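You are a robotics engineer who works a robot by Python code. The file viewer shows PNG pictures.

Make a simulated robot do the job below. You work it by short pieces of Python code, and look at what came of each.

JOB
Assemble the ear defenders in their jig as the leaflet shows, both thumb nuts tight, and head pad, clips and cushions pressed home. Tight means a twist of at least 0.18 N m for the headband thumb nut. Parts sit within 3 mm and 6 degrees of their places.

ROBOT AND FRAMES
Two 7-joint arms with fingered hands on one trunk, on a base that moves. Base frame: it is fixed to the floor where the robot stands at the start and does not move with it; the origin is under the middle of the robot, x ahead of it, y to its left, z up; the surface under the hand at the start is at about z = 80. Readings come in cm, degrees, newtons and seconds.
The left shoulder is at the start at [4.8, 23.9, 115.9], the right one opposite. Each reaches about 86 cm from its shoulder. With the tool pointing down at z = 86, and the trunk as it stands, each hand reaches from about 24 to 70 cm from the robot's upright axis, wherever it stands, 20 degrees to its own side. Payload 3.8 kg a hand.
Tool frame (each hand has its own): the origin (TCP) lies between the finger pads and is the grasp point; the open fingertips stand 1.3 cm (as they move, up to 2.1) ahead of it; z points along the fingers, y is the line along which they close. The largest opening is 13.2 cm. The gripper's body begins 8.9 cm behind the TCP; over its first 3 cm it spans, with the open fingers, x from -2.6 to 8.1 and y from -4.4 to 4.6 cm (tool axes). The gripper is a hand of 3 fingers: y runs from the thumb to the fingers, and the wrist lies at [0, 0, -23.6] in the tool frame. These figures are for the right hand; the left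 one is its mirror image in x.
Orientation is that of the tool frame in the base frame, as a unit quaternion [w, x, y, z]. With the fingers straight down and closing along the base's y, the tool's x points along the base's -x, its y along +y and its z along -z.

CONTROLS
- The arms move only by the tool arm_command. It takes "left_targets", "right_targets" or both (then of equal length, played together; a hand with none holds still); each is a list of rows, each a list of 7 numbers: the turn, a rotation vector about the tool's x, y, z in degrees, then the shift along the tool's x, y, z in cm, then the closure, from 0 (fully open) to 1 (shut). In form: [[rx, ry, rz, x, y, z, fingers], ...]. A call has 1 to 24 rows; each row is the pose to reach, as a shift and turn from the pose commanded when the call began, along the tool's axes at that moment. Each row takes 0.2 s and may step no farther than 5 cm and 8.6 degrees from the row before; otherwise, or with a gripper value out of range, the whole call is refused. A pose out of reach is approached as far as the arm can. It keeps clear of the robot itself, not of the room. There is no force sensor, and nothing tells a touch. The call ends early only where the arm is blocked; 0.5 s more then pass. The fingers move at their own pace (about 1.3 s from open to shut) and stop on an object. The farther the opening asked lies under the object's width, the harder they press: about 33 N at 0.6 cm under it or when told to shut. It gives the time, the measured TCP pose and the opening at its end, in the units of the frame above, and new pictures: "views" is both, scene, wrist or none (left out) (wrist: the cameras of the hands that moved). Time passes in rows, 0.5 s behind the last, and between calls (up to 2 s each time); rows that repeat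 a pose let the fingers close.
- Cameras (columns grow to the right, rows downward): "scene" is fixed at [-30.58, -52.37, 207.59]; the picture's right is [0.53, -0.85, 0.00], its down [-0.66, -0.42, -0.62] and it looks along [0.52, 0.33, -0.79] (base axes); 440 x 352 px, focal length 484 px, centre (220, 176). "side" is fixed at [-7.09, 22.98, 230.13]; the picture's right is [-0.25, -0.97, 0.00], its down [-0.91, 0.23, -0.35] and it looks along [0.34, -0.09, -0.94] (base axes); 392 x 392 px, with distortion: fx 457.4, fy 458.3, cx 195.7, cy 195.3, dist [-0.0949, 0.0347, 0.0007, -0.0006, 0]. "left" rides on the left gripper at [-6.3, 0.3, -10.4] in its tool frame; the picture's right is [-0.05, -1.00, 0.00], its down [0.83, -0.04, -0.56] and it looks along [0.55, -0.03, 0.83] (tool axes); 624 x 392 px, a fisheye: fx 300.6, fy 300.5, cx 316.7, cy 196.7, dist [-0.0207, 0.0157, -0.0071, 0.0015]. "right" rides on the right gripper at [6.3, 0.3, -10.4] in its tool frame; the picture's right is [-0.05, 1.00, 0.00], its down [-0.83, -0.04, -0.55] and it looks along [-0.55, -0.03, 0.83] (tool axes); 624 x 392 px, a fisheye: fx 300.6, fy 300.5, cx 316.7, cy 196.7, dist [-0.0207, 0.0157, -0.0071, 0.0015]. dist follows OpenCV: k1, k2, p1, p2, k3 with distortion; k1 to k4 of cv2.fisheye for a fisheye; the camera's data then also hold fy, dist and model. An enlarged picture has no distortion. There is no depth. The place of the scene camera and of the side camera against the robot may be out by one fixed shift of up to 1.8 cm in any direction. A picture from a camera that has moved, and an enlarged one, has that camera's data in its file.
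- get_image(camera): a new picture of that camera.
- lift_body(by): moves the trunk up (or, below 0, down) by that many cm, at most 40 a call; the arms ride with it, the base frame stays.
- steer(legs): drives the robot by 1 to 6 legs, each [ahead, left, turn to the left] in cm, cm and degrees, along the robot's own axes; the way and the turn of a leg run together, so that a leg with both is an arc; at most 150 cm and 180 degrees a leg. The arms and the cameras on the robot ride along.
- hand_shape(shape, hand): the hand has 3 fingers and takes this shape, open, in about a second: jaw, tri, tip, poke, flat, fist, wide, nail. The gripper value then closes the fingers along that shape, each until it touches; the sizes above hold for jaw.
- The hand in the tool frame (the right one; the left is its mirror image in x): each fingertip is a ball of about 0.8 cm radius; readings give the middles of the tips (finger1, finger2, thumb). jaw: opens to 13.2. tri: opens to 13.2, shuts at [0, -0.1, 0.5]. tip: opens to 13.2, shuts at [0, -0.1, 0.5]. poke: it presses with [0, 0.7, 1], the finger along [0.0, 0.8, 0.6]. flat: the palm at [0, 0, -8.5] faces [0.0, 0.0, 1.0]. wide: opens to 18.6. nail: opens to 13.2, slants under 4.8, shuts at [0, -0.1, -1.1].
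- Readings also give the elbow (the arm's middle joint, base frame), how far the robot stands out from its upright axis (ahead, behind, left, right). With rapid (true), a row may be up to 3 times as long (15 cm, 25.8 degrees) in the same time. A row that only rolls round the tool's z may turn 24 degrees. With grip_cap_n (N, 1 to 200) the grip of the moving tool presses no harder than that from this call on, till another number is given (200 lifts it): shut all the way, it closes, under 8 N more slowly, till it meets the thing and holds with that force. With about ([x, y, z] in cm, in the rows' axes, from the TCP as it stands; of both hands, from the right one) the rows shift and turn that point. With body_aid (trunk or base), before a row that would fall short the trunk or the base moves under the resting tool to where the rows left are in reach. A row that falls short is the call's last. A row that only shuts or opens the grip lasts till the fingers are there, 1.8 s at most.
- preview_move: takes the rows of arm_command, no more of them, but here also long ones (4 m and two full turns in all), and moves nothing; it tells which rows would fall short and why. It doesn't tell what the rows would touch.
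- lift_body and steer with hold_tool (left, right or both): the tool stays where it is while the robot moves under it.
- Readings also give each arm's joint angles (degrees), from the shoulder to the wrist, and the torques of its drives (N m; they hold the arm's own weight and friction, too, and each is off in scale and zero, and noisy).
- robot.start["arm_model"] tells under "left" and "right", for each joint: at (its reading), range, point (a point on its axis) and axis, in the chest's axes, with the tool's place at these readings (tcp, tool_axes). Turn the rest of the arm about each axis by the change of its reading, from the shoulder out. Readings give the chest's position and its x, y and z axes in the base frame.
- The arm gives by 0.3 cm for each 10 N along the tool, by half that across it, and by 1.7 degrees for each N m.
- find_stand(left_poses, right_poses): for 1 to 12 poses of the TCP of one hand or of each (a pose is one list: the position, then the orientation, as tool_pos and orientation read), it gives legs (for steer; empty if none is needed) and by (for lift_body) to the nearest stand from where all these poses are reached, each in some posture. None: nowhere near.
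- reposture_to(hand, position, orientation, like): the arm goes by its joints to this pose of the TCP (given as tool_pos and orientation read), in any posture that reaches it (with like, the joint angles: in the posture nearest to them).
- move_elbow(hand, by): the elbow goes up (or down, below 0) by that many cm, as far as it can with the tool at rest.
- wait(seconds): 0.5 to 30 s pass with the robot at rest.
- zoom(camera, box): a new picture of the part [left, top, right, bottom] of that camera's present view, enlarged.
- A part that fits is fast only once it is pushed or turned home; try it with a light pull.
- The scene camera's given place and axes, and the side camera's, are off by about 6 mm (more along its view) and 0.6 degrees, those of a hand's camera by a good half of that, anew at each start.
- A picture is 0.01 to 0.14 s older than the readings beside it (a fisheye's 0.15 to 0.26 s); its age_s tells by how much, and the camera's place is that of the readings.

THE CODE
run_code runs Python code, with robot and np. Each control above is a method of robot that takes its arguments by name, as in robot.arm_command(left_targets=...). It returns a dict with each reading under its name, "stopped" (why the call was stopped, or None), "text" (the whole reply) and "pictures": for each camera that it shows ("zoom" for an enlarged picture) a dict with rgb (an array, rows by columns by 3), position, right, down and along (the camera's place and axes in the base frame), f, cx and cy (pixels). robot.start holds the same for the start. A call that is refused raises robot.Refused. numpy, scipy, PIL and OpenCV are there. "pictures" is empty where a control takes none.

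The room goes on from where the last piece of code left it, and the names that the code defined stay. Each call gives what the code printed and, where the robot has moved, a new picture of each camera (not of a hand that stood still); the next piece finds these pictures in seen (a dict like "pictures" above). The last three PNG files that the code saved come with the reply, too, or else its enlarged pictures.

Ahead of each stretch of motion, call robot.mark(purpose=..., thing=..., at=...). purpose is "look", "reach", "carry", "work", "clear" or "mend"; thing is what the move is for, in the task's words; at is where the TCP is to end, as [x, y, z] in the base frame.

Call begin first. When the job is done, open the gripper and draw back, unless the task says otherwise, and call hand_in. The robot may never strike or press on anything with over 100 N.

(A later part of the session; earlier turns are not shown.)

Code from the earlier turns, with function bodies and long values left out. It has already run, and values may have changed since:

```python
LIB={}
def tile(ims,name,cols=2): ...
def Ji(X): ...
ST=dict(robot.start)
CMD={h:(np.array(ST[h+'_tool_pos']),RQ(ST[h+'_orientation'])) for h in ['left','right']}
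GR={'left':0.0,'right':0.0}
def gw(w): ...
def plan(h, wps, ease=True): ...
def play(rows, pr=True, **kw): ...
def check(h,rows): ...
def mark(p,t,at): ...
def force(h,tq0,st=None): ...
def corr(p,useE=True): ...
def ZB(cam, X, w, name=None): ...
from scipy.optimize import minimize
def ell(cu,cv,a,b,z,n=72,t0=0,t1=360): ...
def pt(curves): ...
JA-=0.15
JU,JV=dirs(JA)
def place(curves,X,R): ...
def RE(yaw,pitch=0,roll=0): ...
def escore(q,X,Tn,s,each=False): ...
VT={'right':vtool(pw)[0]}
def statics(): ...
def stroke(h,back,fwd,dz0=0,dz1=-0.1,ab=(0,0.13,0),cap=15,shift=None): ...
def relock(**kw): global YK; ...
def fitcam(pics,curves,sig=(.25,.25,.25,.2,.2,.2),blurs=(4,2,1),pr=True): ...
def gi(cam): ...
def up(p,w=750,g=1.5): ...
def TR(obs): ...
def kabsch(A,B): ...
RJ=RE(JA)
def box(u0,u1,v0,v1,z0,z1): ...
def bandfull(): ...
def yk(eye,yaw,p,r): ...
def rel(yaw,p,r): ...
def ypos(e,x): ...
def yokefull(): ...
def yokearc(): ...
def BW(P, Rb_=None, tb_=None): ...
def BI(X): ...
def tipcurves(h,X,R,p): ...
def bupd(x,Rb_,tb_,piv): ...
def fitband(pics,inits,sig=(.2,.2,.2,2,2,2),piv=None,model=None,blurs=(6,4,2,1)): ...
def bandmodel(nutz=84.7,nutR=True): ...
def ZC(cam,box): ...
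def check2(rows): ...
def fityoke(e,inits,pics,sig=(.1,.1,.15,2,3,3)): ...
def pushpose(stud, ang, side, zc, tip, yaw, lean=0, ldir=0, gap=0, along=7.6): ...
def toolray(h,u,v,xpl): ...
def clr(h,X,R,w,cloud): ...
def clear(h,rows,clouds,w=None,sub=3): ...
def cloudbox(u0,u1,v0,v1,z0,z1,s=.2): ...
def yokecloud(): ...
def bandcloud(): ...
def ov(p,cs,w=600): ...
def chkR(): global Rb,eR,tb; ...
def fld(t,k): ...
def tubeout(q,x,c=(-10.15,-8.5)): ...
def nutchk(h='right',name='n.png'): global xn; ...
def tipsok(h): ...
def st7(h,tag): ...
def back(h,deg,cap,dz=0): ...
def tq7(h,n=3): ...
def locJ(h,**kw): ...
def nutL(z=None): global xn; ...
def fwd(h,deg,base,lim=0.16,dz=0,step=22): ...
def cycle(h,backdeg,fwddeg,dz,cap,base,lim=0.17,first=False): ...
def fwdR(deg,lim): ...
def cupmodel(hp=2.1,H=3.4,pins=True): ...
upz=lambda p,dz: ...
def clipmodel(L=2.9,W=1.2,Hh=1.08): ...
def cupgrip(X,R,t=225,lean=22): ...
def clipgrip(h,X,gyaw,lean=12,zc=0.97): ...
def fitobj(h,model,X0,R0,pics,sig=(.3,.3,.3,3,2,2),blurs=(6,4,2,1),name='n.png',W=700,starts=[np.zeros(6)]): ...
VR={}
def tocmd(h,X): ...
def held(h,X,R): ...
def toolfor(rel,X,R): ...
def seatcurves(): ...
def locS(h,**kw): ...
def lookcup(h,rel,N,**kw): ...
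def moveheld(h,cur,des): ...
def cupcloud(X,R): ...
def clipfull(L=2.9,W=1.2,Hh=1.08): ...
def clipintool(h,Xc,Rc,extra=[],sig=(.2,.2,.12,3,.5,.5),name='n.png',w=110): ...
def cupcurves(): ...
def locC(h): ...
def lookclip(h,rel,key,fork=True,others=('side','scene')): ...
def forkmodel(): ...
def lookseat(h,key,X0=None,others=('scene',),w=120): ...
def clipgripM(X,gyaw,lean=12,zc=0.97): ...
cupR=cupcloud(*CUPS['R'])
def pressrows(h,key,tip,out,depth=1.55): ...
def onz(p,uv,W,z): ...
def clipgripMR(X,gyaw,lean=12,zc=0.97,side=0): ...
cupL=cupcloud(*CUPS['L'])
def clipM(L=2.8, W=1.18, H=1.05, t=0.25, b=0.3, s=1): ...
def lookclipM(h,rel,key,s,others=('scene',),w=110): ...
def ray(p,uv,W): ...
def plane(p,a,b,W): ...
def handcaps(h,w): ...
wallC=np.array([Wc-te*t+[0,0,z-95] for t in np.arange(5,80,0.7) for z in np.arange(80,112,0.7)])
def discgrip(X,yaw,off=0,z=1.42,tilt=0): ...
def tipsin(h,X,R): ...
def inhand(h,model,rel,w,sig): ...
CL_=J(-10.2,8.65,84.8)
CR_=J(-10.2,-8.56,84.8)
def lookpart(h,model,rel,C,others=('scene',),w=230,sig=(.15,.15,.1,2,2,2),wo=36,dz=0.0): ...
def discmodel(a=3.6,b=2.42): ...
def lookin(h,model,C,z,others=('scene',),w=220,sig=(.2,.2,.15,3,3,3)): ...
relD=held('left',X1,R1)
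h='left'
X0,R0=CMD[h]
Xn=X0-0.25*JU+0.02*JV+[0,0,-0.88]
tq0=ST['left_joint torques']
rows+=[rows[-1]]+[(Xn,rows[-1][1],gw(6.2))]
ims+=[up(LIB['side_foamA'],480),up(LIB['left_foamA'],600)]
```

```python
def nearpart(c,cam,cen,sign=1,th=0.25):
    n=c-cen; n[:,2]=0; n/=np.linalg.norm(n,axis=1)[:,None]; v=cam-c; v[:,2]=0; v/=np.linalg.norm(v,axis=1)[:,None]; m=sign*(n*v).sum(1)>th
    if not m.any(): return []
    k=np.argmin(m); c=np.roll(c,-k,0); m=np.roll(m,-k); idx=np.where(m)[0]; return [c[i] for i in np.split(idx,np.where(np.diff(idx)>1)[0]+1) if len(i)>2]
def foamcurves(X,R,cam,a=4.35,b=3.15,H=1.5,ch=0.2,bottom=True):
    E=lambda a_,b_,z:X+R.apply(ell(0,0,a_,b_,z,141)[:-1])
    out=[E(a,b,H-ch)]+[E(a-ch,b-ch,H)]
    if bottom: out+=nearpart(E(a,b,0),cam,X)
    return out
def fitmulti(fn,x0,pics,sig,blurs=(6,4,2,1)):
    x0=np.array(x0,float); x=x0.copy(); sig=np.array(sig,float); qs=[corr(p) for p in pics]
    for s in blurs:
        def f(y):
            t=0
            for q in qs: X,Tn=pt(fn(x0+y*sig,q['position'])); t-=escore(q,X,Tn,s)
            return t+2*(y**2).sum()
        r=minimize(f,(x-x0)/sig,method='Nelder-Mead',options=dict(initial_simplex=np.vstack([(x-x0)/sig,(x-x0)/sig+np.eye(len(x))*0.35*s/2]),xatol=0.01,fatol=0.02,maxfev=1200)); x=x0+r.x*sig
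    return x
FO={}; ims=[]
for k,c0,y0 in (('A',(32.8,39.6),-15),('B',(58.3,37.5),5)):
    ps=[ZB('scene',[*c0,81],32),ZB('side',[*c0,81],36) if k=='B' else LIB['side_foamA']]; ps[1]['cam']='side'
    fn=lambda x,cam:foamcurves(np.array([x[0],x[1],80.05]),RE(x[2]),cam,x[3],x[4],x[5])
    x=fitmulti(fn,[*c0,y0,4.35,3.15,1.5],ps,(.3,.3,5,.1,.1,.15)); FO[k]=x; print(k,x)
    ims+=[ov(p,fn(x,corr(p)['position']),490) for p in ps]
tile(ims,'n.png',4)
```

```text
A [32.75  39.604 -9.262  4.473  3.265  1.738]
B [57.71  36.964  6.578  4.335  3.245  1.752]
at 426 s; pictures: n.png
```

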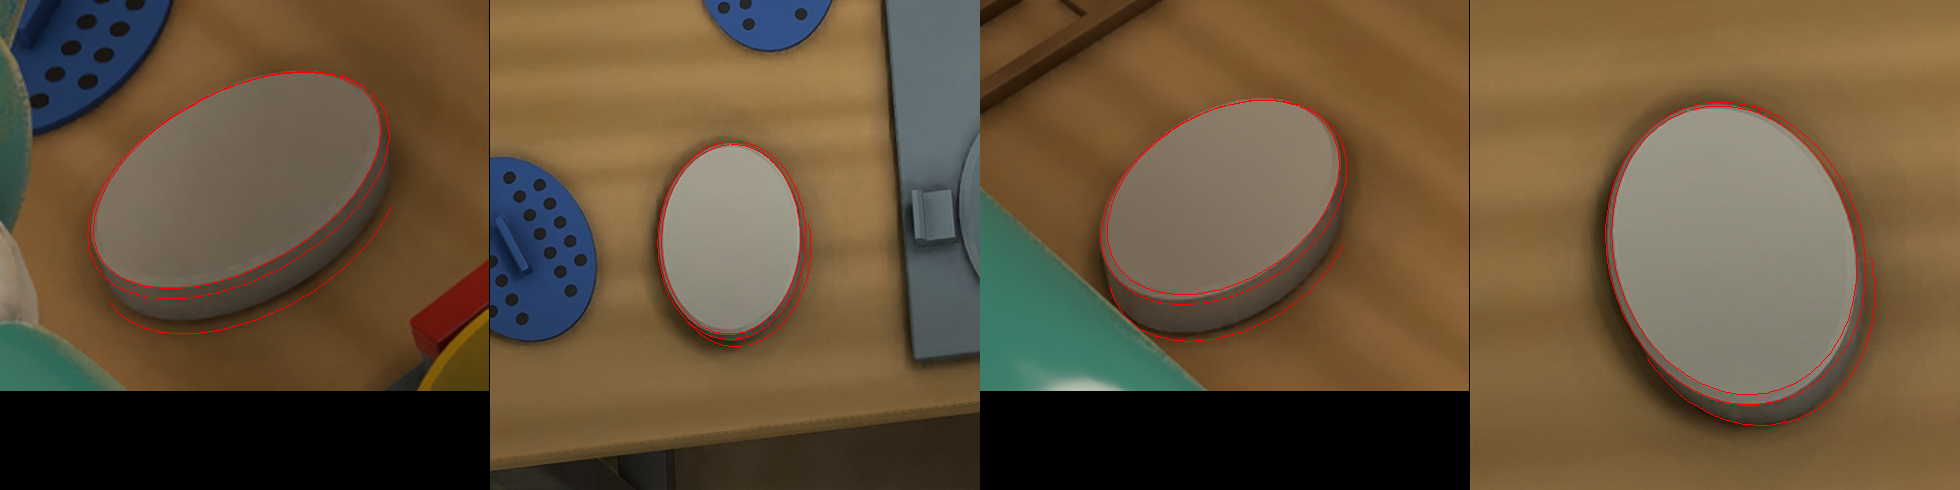

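```python
def foamcurves(X,R,cam,a=4.25,b=3.05,z1=1.55,z0=0.3,bottom=True):
    E=lambda a_,b_,z:X+R.apply(ell(0,0,a_,b_,z,141)[:-1])
    return [E(a,b,z1)]+(nearpart(E(a,b,z0),cam,X,th=0.5) if bottom else [])
ims=[]
for k in 'AB':
    c0=FO[k][:2]+[0.05,0.05]; ps=[ZB('scene',[*c0,81],32),ZB('side',[*c0,81],36) if k=='B' else LIB['side_foamA']]
    fn=lambda x,cam:foamcurves(np.array([x[0],x[1],80.05]),RE(x[2]),cam,*x[3:])
    x=fitmulti(fn,[*c0,FO[k][2],4.25,3.05,1.65,0.3],ps,(.15,.15,3,.08,.08,.12,.1),blurs=(3,2,1)); FO[k]=x; print(k,x)
    ims+=[ov(p,fn(x,corr(p)['position']),800) for p in ps]
tile(ims,'n.png',2)
```

```text
A [32.794 39.681 -9.624  4.303  3.101  1.656  0.264]
B [57.669 37.061  5.838  4.309  3.107  1.637  0.262]
at 426 s; pictures: n.png
```

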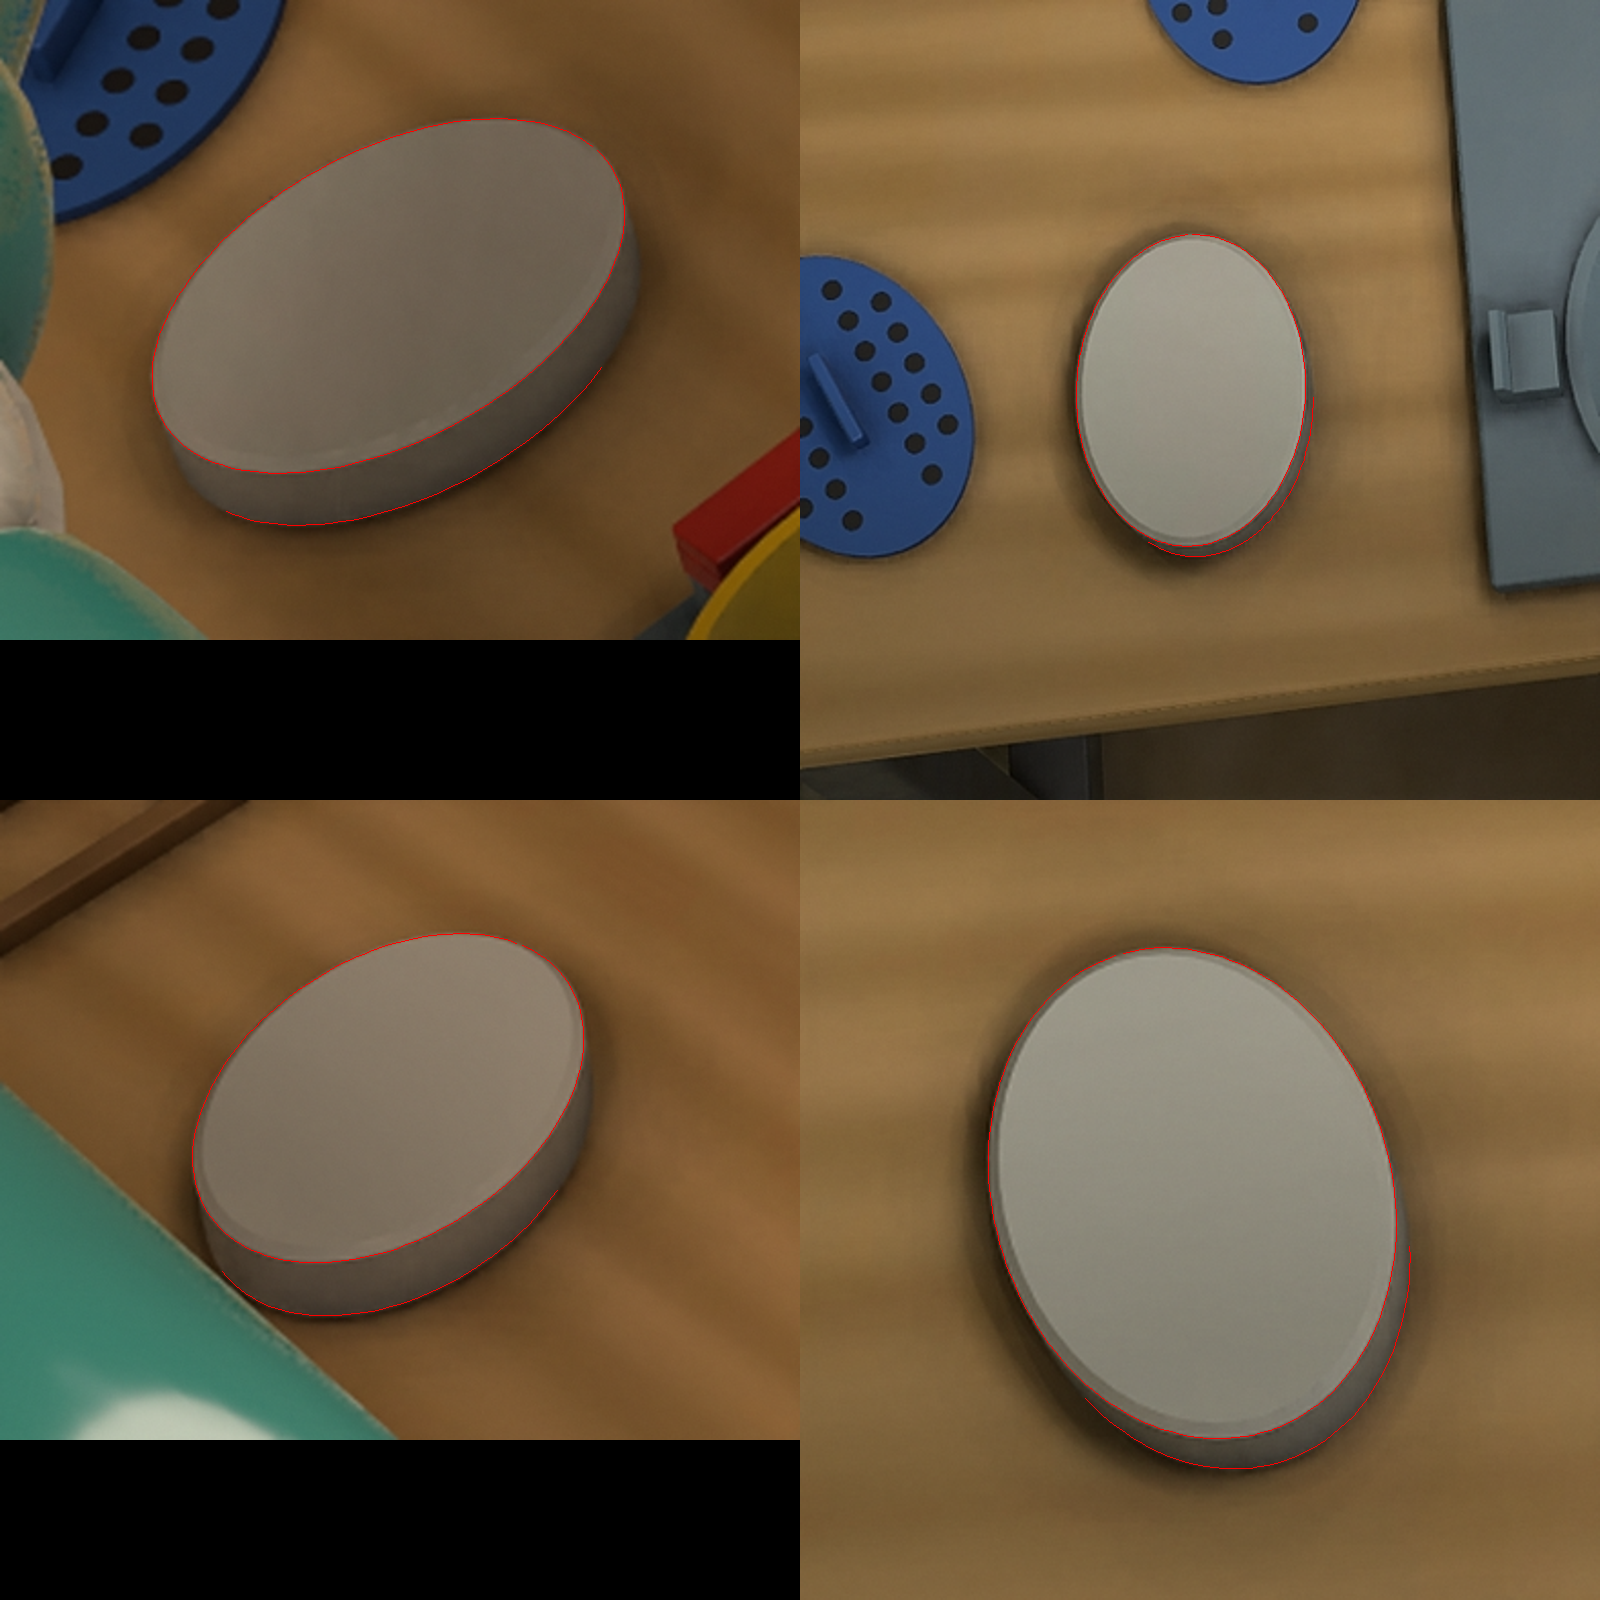

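```python
def foammodel(): return [ell(0,0,4.305,3.105,1.65,160)]
h='left'; X0,R0=CMD[h]; XF=np.r_[FO['A'][:2],80.05]; Xg,Rg=discgrip(XF,FO['A'][2],z=1.85); Xg=Xg+[0.12,-0.08,0]; g=gw(7.7)
rows=plan(h,[(X0+[0.3,0.8,2.8],None,None,1.6,1.5),(Xg+[-0.5,-4,7.3],Rg,g,4.2,3),(Xg+[0,0,3],None,None,2.2,1.2),(Xg+[0,0,0.3],None,None,0.8,0)])
clear(h,rows,{'wall':wallC,'cupL':cupL,'cupR':cupR}); mark('reach','first foam',Xg); tq0=None
if check(h,rows): r=play({h:rows})
```

```text
{'wall': (np.float64(12.02), 'cap', 3, 'row', 14.7), 'cupL': (np.float64(2.63), 'cap', 10, 'row', 8.3), 'cupR': (np.float64(0.49), 'cap', 10, 'row', 0.3)}
15 rows; left hand would fall short: row 3, 4, 5, 6 (row 3: joint 4, 6 at its end (1 is at the shoulder); short by 3.8 cm and 0.0 degrees; another posture of the arm reaches the last pose; with body_aid the robot looks for a place from which the rows are in reach)
at 426 s; pictures: scene, side
```

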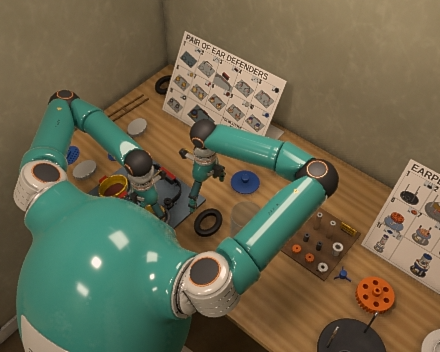

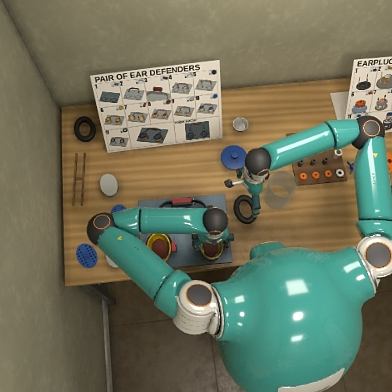

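```python
p=ZB('left',XF+[0,0,1.6],270); XF,RF=fitobj('left',foammodel(),XF,RE(FO['A'][2]),[p],sig=(.3,.3,.2,2,.3,.3),name=None,blurs=(8,6,4,2,1)); tipsin('left',XF,RF)
c=ZB('scene',XF+[0,0,2],44); tile([ov(p,place(foammodel(),XF,RF)+tipcurves('left',VT['left'],VR['left'],p),800),up(c,900)],'n.png',2)
```

```text
score 221 at [32.669 39.588 79.95 ] J [-10.537  23.305  79.95 ] ypr [-11.566   0.153   0.329]
  in tool [ 0.872 31.847  6.423] tool vs cmd [-0.092  0.075  0.074]
  tips [array([  2.51, -28.04,   6.2 ]), array([  0.04, -27.88,   6.13]), array([  1.42, -35.7 ,   6.27])]
at 426 s; pictures: n.png
```

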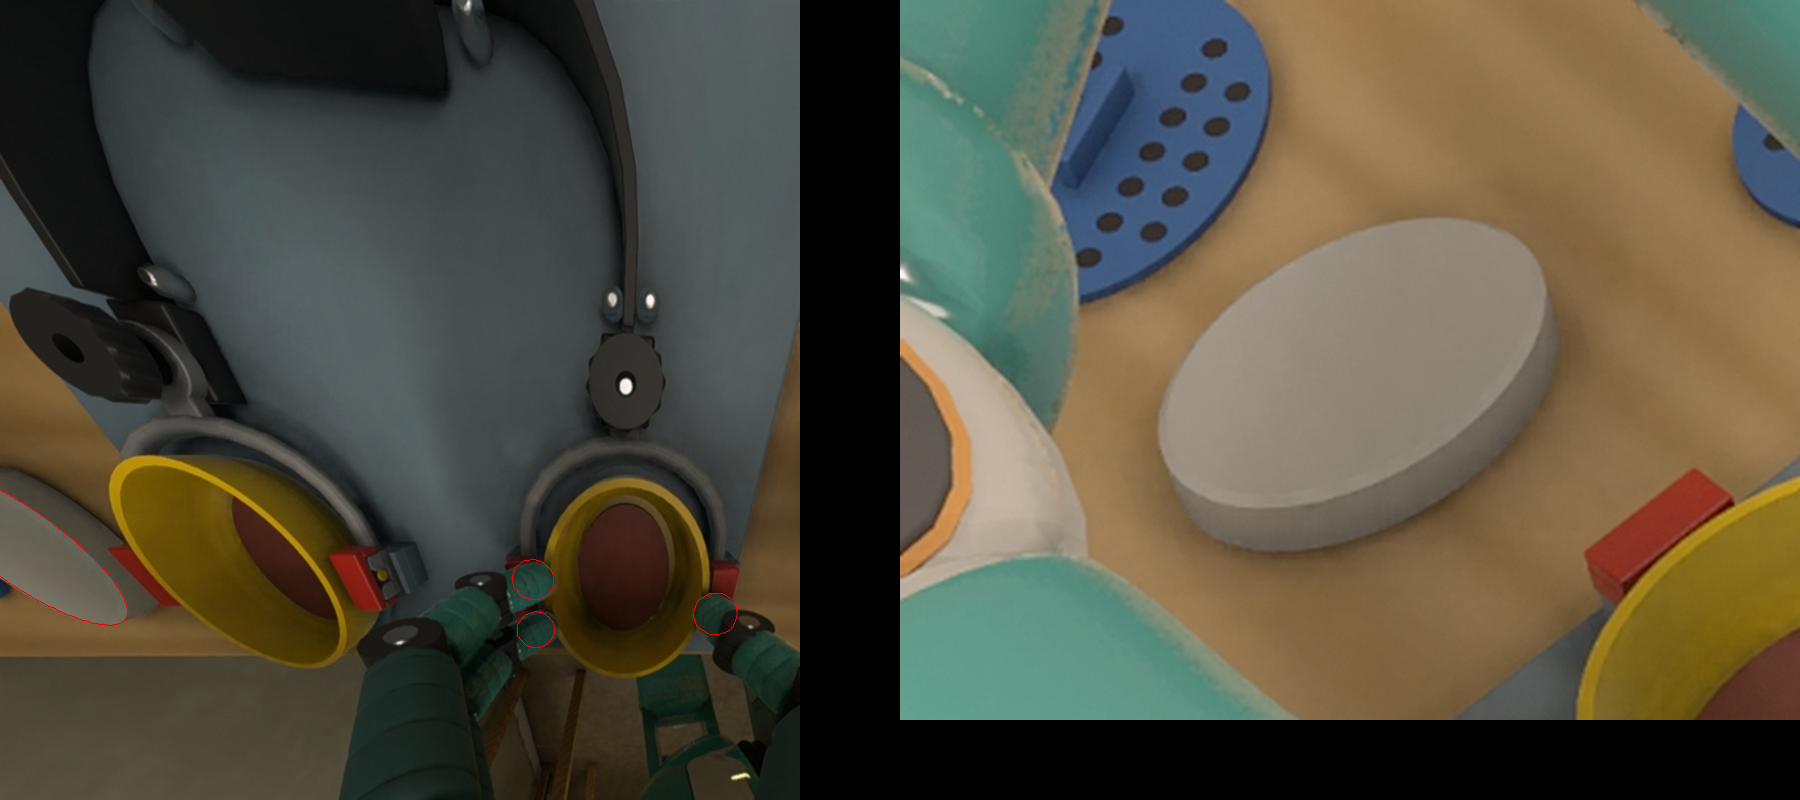

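```python
h='left'; X0,R0=CMD[h]; XF=np.r_[FO['A'][:2],80.05]
rows=plan(h,[(X0+[1.2,0.5,2.4],None,None,1.6,1.2),(np.array([33.5,18,89]),None,g,4.2,5),(Xg+[0,-4,7.0],Rg,g,4.2,3),(Xg+[0,0,3],None,None,2.2,1.2),(Xg+[0,0,0.3],None,None,0.8,0)])
clear(h,rows,{'wall':wallC,'cupL':cupL,'cupR':cupR})
if check(h,rows): r=play({h:rows})
```

```text
{'wall': (np.float64(12.02), 'cap', 3, 'row', 14.7), 'cupL': (np.float64(2.38), 'cap', 10, 'row', 8.3), 'cupR': (np.float64(0.45), 'cap', 10, 'row', 0.3)}
15 rows; every row is in reach
t=429.2 left at [33.04 39.58 82.38] d=[ 0.126 -0.021  0.18 ] dR=[ 0.01   0.114 -0.017] w=7.63 elbow=[10.77, 50.23, 122.6] v=30.1
   q=[58.4, 106.6, -72.6, 121.8, -91.5, 55.9, -66.9] tq=[5.42, 10.21, 5.38, -0.33, -0.02, -0.13, -0.08]
   tips=[[-1.24, 4.6, 0.55], [1.19, 4.56, 0.52], [-0.05, -4.72, 0.3]]
at 429 s; pictures: scene, left, side
```

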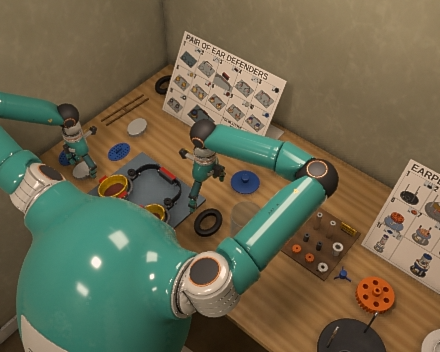

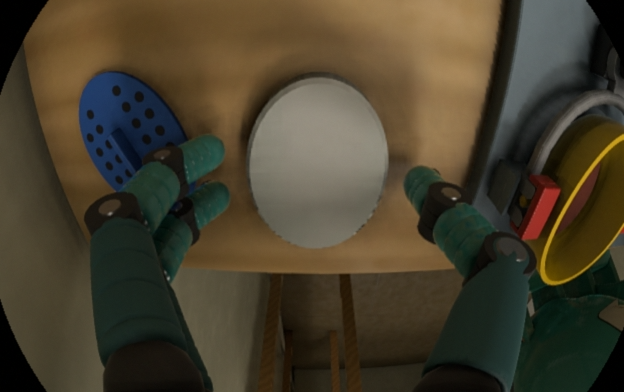

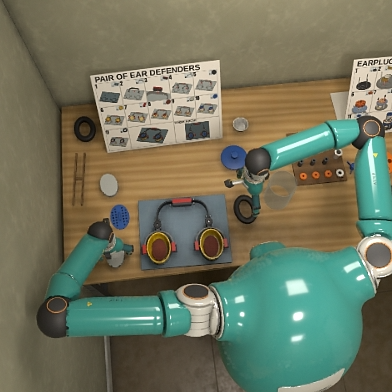

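```python
p=ZB('left',XF+[0,0,1.6],270); XF,RF=fitobj('left',foammodel(),XF,RE(FO['A'][2]),[p],sig=(.3,.3,.2,2,.3,.3),name=None,blurs=(8,6,4,2,1)); tipsin('left',XF,RF)
c=ZB('scene',XF+[0,0,2],44); tile([ov(p,place(foammodel(),XF,RF)+tipcurves('left',VT['left'],VR['left'],p),800),ov(c,tipcurves('left',VT['left'],VR['left'],c),900)],'n.png',2)
```

```text
score 405 at [32.798 39.485 79.823] J [-10.392  23.225  79.823] ypr [-9.166  0.029  0.039]
  in tool [ 0.071 -0.097  2.597] tool vs cmd [-0.026 -0.036  0.219]
  tips [array([1.36, 4.68, 2.05]), array([-1.07,  4.67,  2.08]), array([ 0.08, -4.62,  2.29])]
at 429 s; pictures: n.png
```

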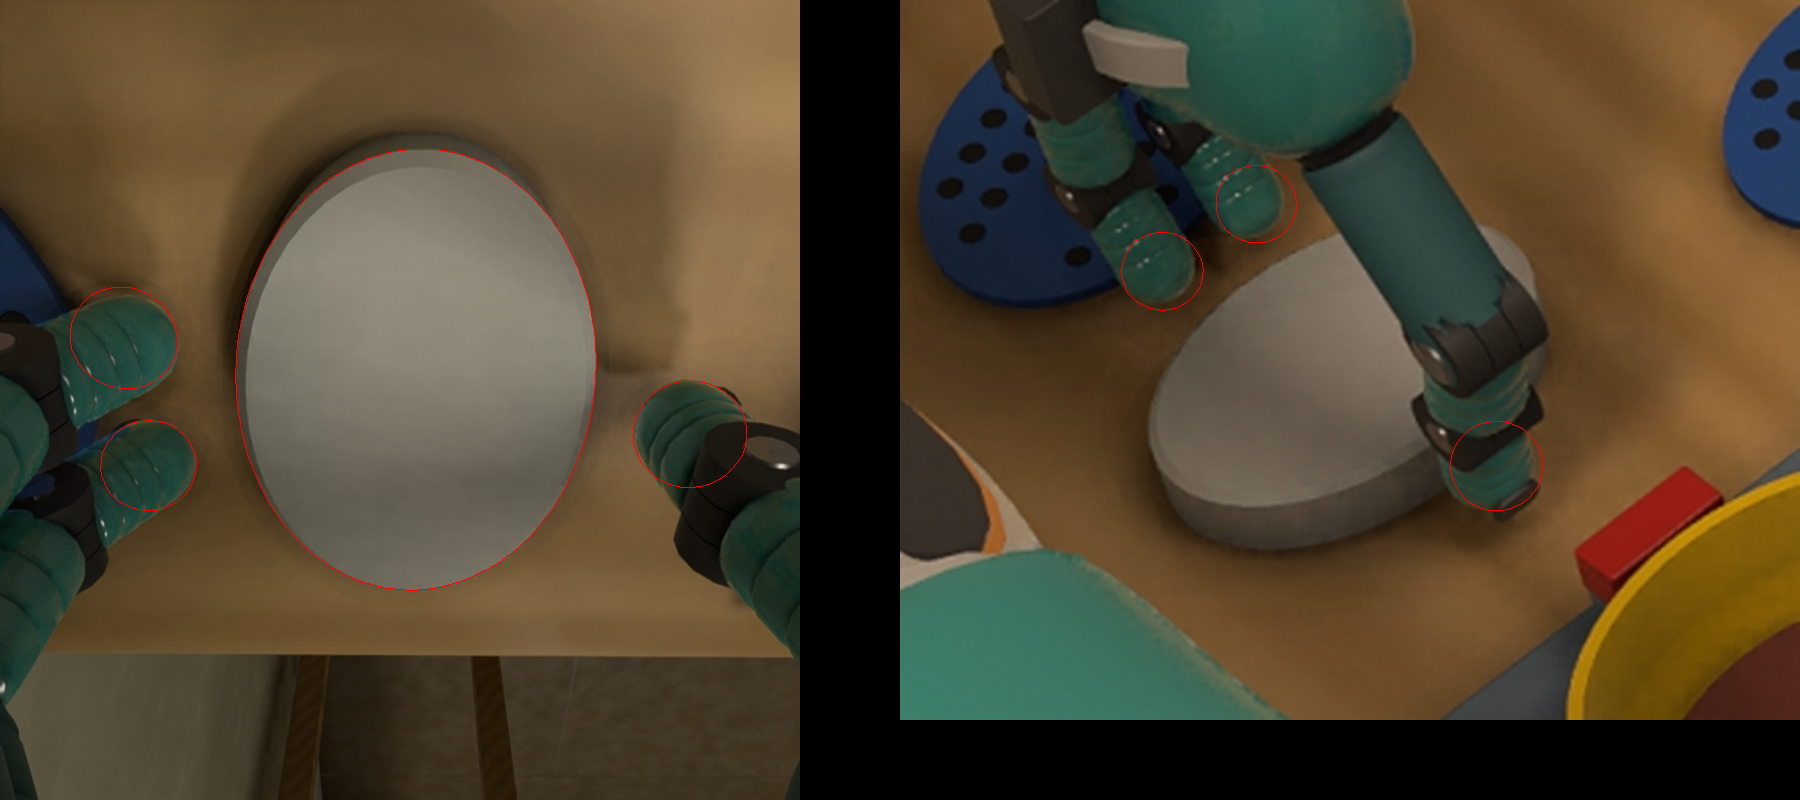

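```python
h='left'; X0,R0=CMD[h]; d=RF.apply([-0.08,-0.03,0])+[0,0,-0.68]; tq0=ST['left_joint torques']
rows=[(X0+d*k,R0,GR[h]) for k in (0.45,0.85,1)]+[(X0+d,R0,1.0)]*3
r=play({h:rows},grip_cap_n=8); print(force(h,tq0))
```

```text
t=431.7 left at [32.82 39.67 81.59] d=[-0.01   0.086  0.07 ] dR=[0.01  0.114 0.107] w=5.6 elbow=[10.84, 50.43, 122.17] v=30.3
   q=[57.7, 105.8, -72.9, 121.5, -92.6, 55.2, -66.3] tq=[5.46, 10.14, 5.18, -0.31, 0.06, -0.03, -0.15]
   tips=[[-1.15, 3.65, 0.45], [1.24, 3.61, 0.49], [0.01, -3.67, 0.41]]
[ 0.459  0.084 -0.351  0.033 -0.041  0.065]
at 432 s; pictures: scene, left, side
```

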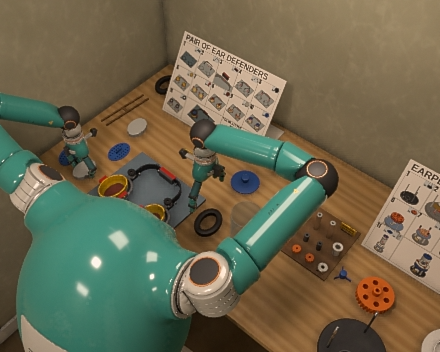

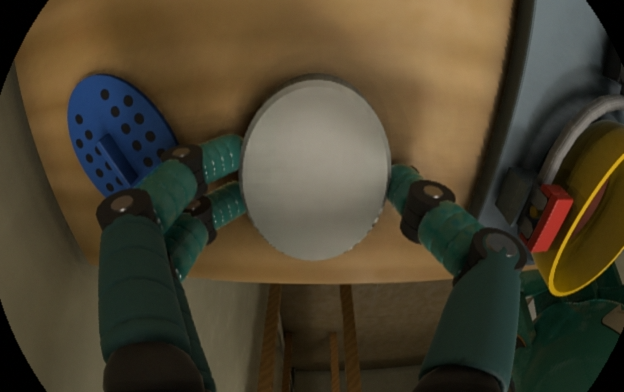

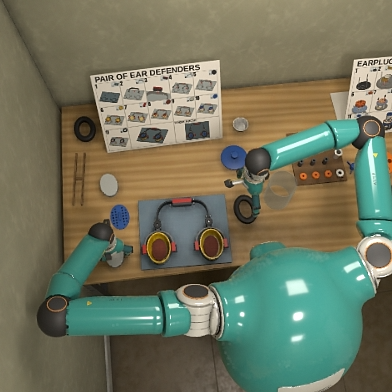

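```python
p=ZB('left',XF+[0,0,1.6],270); XF,RF=fitobj('left',foammodel(),XF,RF,[p],sig=(.3,.3,.2,2,1,1),name=None,blurs=(8,6,4,2,1)); tipsin('left',XF,RF); relF=held('left',XF,RF)
c=ZB('scene',XF+[0,0,2],44); tile([ov(p,place(foammodel(),XF,RF)+tipcurves('left',VT['left'],VR['left'],p),800),ov(c,tipcurves('left',VT['left'],VR['left'],c),900)],'n.png',2)
```

```text
score 388 at [33.014 39.556 80.118] J [-10.191  23.332  80.118] ypr [-9.002  0.103  0.173]
  in tool [-0.027  0.007  1.623] tool vs cmd [ 0.157 -0.03   0.222]
  tips [array([1.16, 3.63, 1.16]), array([-1.23,  3.62,  1.12]), array([-0.08, -3.67,  1.23])]
at 432 s; pictures: n.png
```

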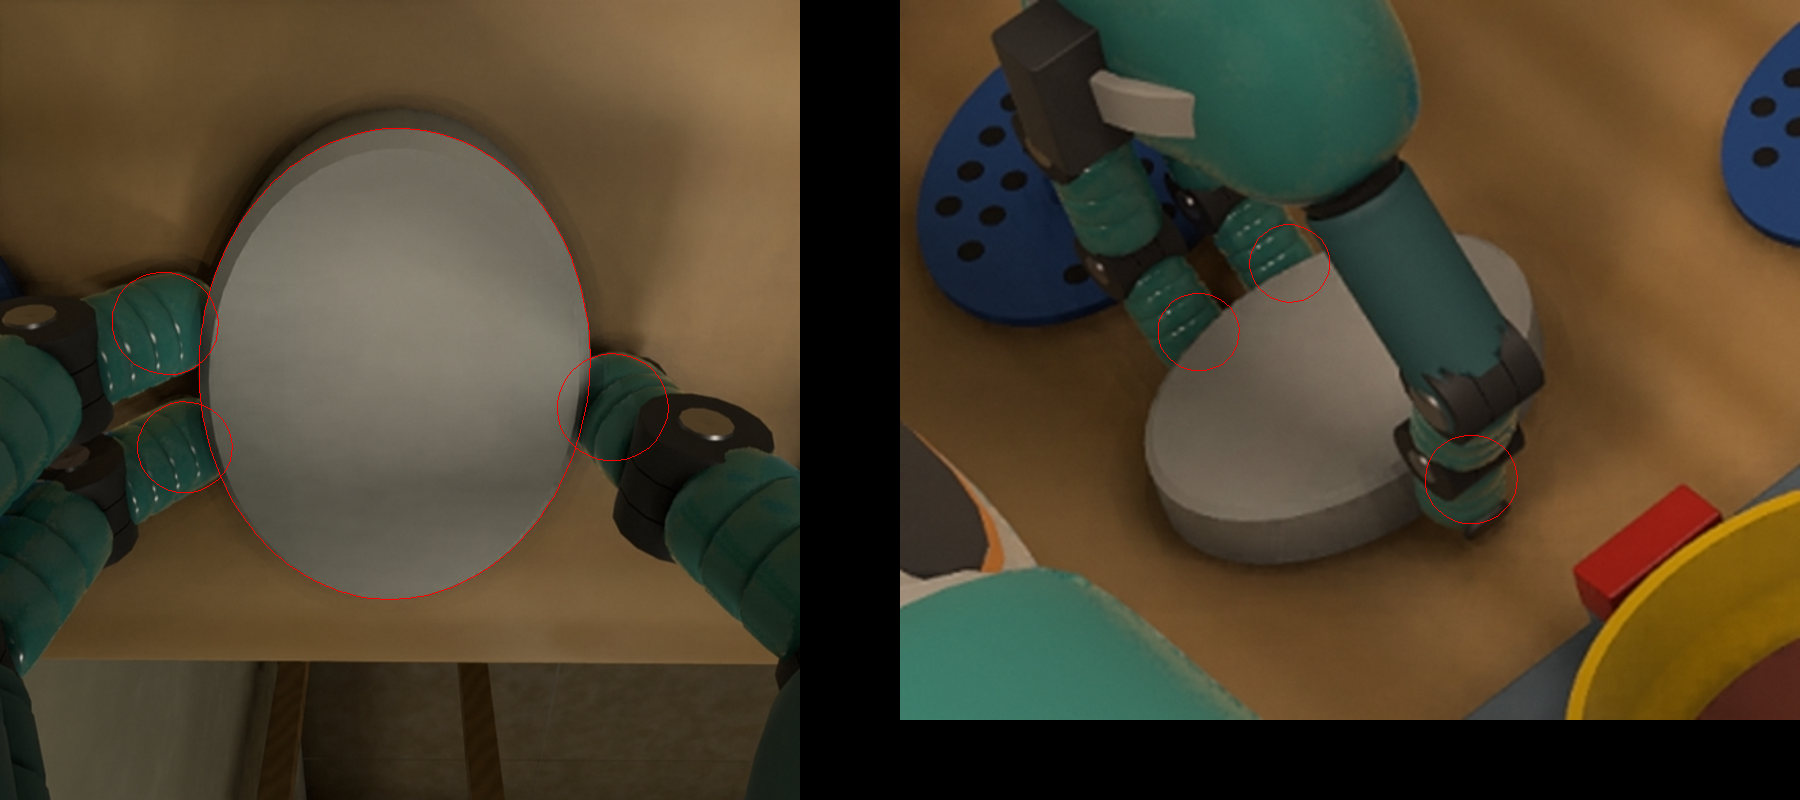

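```python
h='left'; X0,R0=CMD[h]
Xd,Rd=toolfor(relF,CL_+[0,0,0.7],RE(JA+0.4)); Xd=Xd+[0.2,-0.1,-0.1]
rows=plan(h,[(X0+[0,0,1.5],None,1.0,0.9,0.6),(X0+[-0.2,-1.5,7.2],Rd,None,2.6,2.2),(Xd+[0,0,1.6],None,None,3.2,1.2),(Xd,None,None,0.8,0)])
print(np.round([Ji(x[0]) for x in rows],1)); mark('carry','foam into the left cup',Xd-[0,0,0.8])
if check(h,rows): r=play({h:rows})
```

```text
[[-10.4  23.3  82. ]
 [-10.4  23.3  82.9]
 [-10.4  22.8  85.1]
 [-10.3  22.   87.4]
 [-10.3  19.7  88.7]
 [-10.2  16.6  88.7]
 [-10.1  13.6  88.7]
 [-10.1  10.5  88.6]
 [-10.    8.6  88.2]
 [-10.    8.6  87.4]
 [-10.    8.6  87. ]]
11 rows; every row is in reach
t=434.4 left at [30.7  24.78 87.03] d=[-0.015 -0.207  0.007] dR=[-0.378  0.105  0.149] w=5.57 elbow=[16.21, 49.58, 120.24] v=30.4
   q=[71.6, 95.8, -69.5, 141.7, -96.5, 71.7, -34.4] tq=[7.0, 7.12, 5.15, 0.38, 0.14, -0.05, -0.16]
   tips=[[-1.15, 3.65, 0.45], [1.24, 3.61, 0.49], [0.01, -3.67, 0.41]]
at 434 s; pictures: scene, left, side
```

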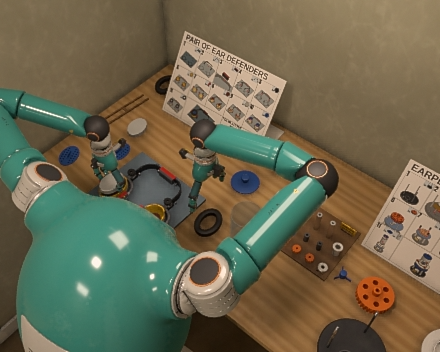

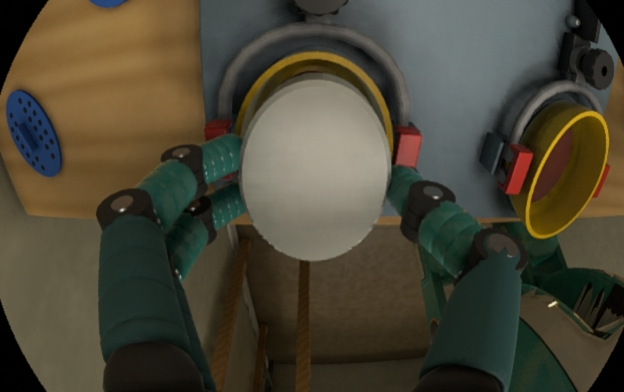

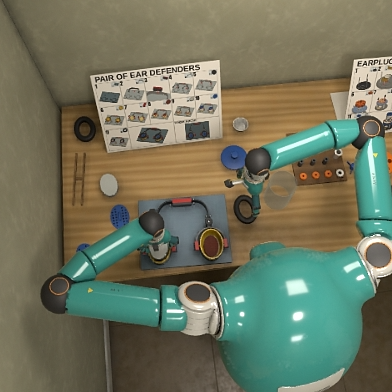

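```python
XF,RF=lookpart('left',foammodel(),relF,CL_,w=270)
```

```text
cam fit [-0.216 -0.01   0.093  0.02  -0.048  0.424] score 2645 tool [30.706 24.947 87.091] vs cmd [-0.009 -0.04   0.068] [-0.628  0.029 -0.3  ]
score 429 at [30.736 24.939 85.479] J [-9.986  8.54  85.479] ypr [-9.199  0.133 -0.358]
  in tool [-0.027  0.02   1.612] tool vs cmd [-0.009 -0.04   0.068]
off cup [ 0.214 -0.11   0.679] ypr in jig [ 0.452  0.133 -0.358]
tips J-cup [array([1.37, 3.52, 1.79]), array([-1.02,  3.51,  1.75]), array([ 0.14, -3.78,  1.93])]
at 434 s; pictures: m.png
```

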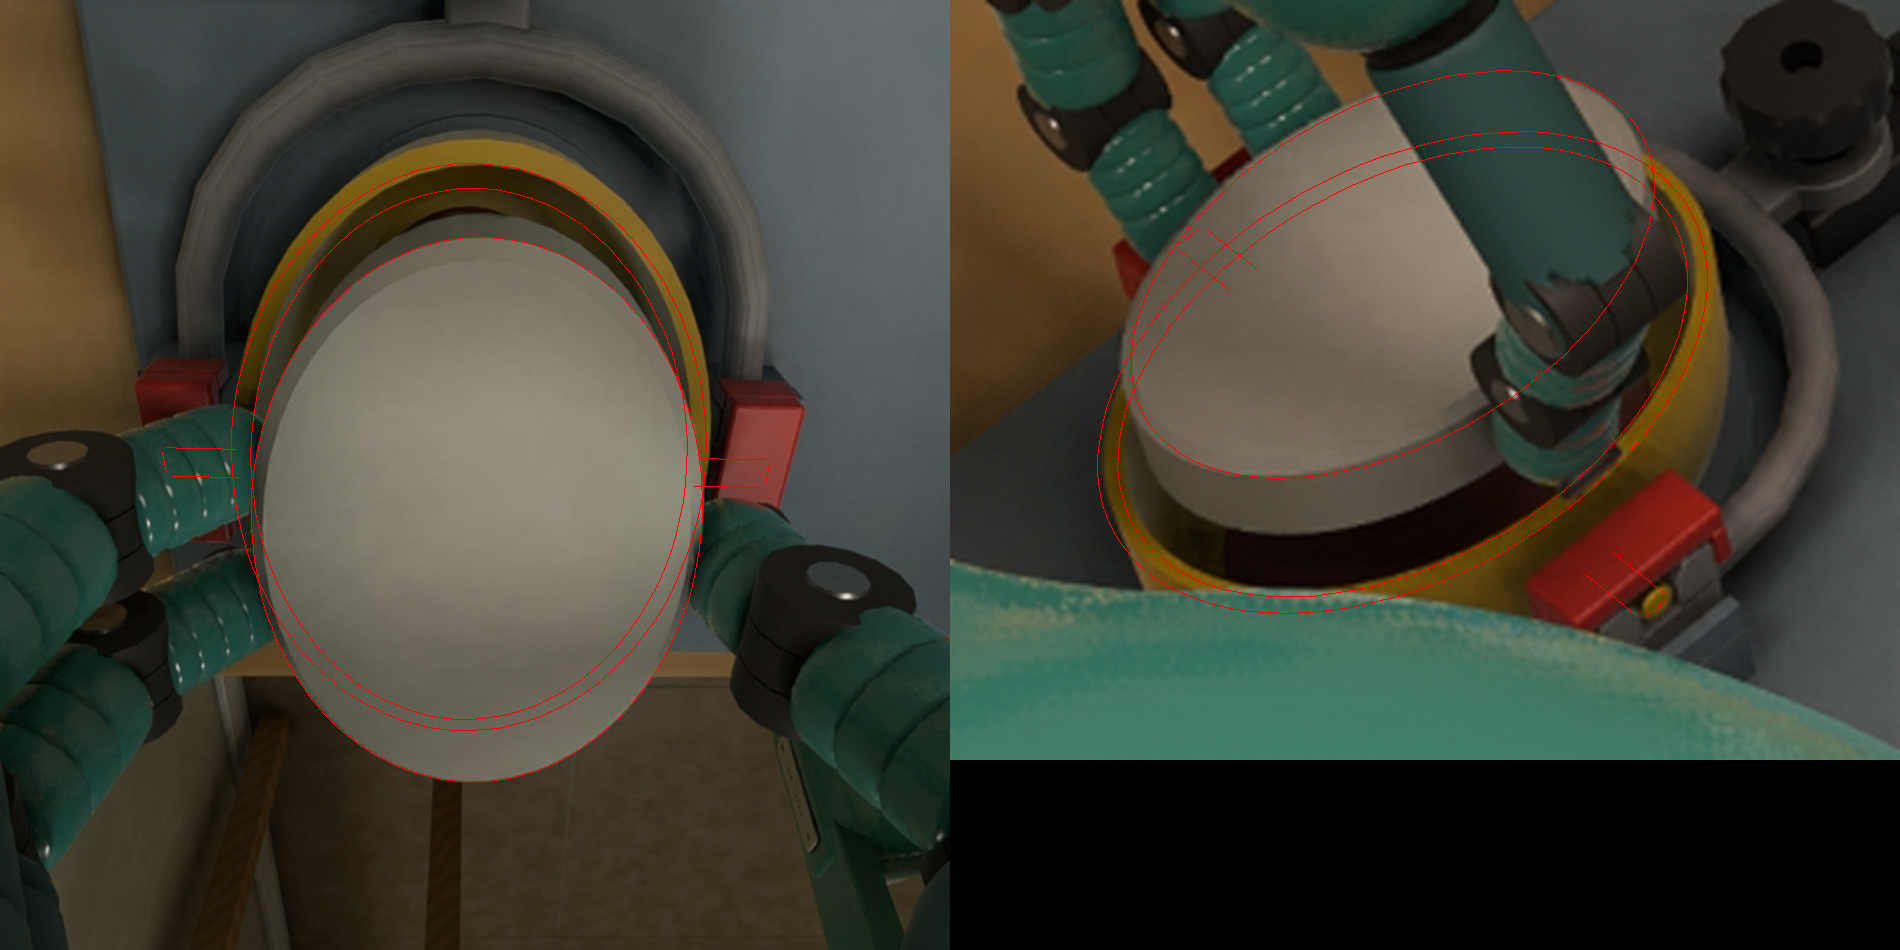

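```python
h='left'; X0,R0=CMD[h]; Xn=X0+0.03*JU+0.04*JV+[0,0,-0.75]; tq0=ST['left_joint torques']
rows=plan(h,[(Xn,None,1.0,0.27,0)],ease=False); rows+=[rows[-1]]+[(Xn,rows[-1][1],gw(7.5))]
r=play({h:rows}); print(force(h,tq0))
```

```text
t=436.4 left at [30.67 24.96 86.38] d=[-0.081 -0.061  0.107] dR=[-0.388 -0.009  0.149] w=7.39 elbow=[16.11, 49.62, 119.67] v=30.4
   q=[70.7, 95.1, -70.0, 141.1, -97.8, 71.1, -34.4] tq=[6.65, 7.28, 5.1, 0.27, 0.02, -0.04, -0.17]
   tips=[[-1.18, 4.55, 0.54], [1.13, 4.42, 0.45], [0.0, -4.59, 0.41]]
[-0.282 -0.378  1.072  0.026  0.034  0.009]
at 436 s; pictures: scene, left, side
```

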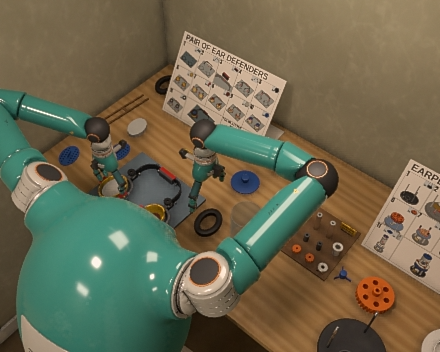

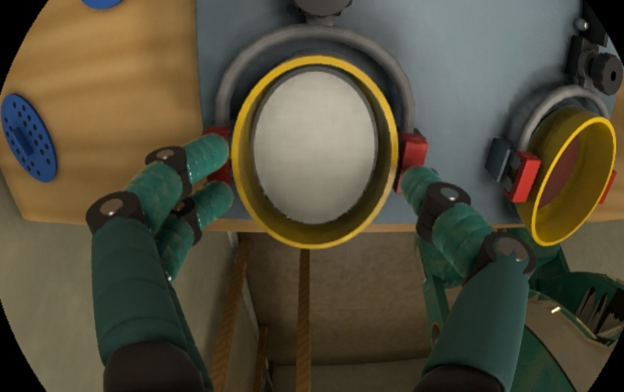

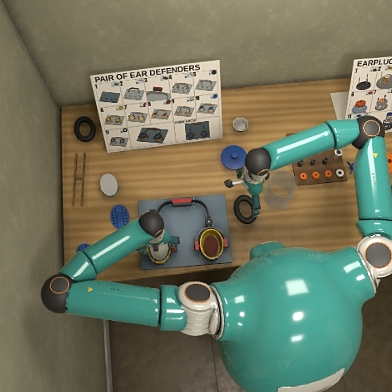

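```python
XF,RF=lookin('left',foammodel(),CL_,82.3,w=240)
```

```text
cam fit [ 0.076 -0.023  0.198  0.202  0.073  0.404] score 2646 tool [30.751 24.924 86.295] vs cmd [ 0.    -0.097  0.021] [-0.645 -0.189 -0.173]
score 328 at [31.043 25.028 82.477] J [-9.699  8.679 82.477] ypr [-11.8    -7.305   0.811]
  in tool [-0.244  0.205  3.817] tool vs cmd [ 0.    -0.097  0.021]
off cup [ 0.501  0.029 -2.323] ypr in jig [-2.149 -7.305  0.811]
at 436 s; pictures: m.png
```

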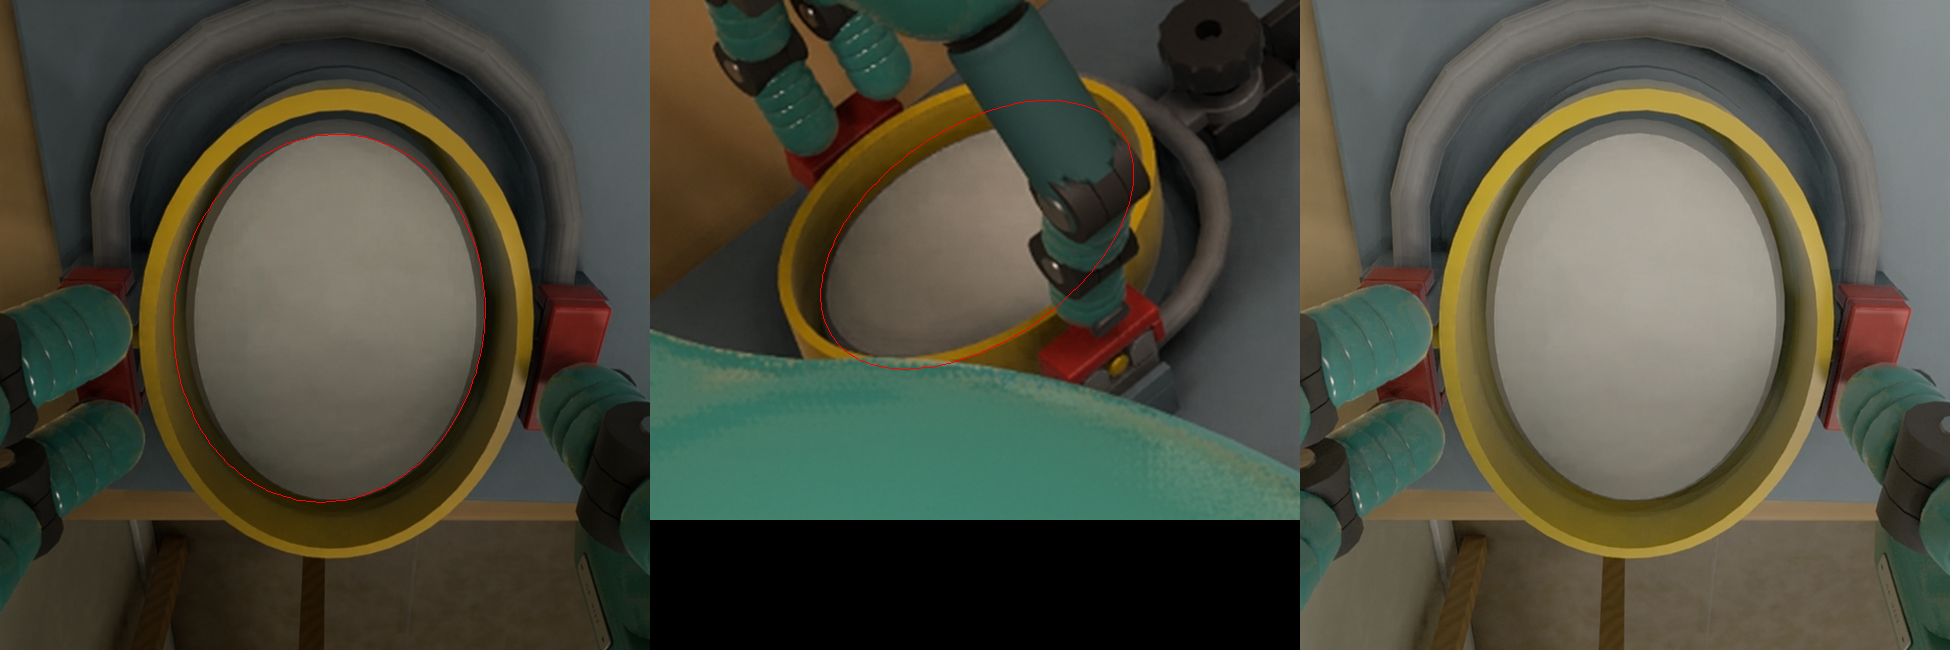

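```python
def foam2(): return [ell(0,0,4.305,3.105,1.65,160),ell(0,0,4.105,2.905,1.83,160)]
p=ZB('left',CL_-[0,0,1],240); c=ZB('scene',CL_-[0,0,1],40)
XF,RF=fitobj('left',foam2(),np.r_[CL_[:2]+[0.1,-0.05],82.1],RJ,[p,c],sig=(.15,.15,.15,2,2,2),name=None,blurs=(3,2,1)); print(Ji(XF)-Ji(CL_),(RJ.inv()*RF).as_euler('ZYX',degrees=True))
tile([ov(q,place(foam2(),XF,RF)+cupcurves(),950) for q in (p,c)],'m.png',2)
```

```text
score 1161 at [30.91  24.96  81.997] J [-9.818  8.589 81.997] ypr [-7.331 -1.32   3.198]
  in tool [-0.122  0.121  4.297] tool vs cmd [ 0.    -0.097  0.021]
[ 0.382 -0.061 -2.803] [ 2.32  -1.32   3.198]
at 436 s; pictures: m.png
```

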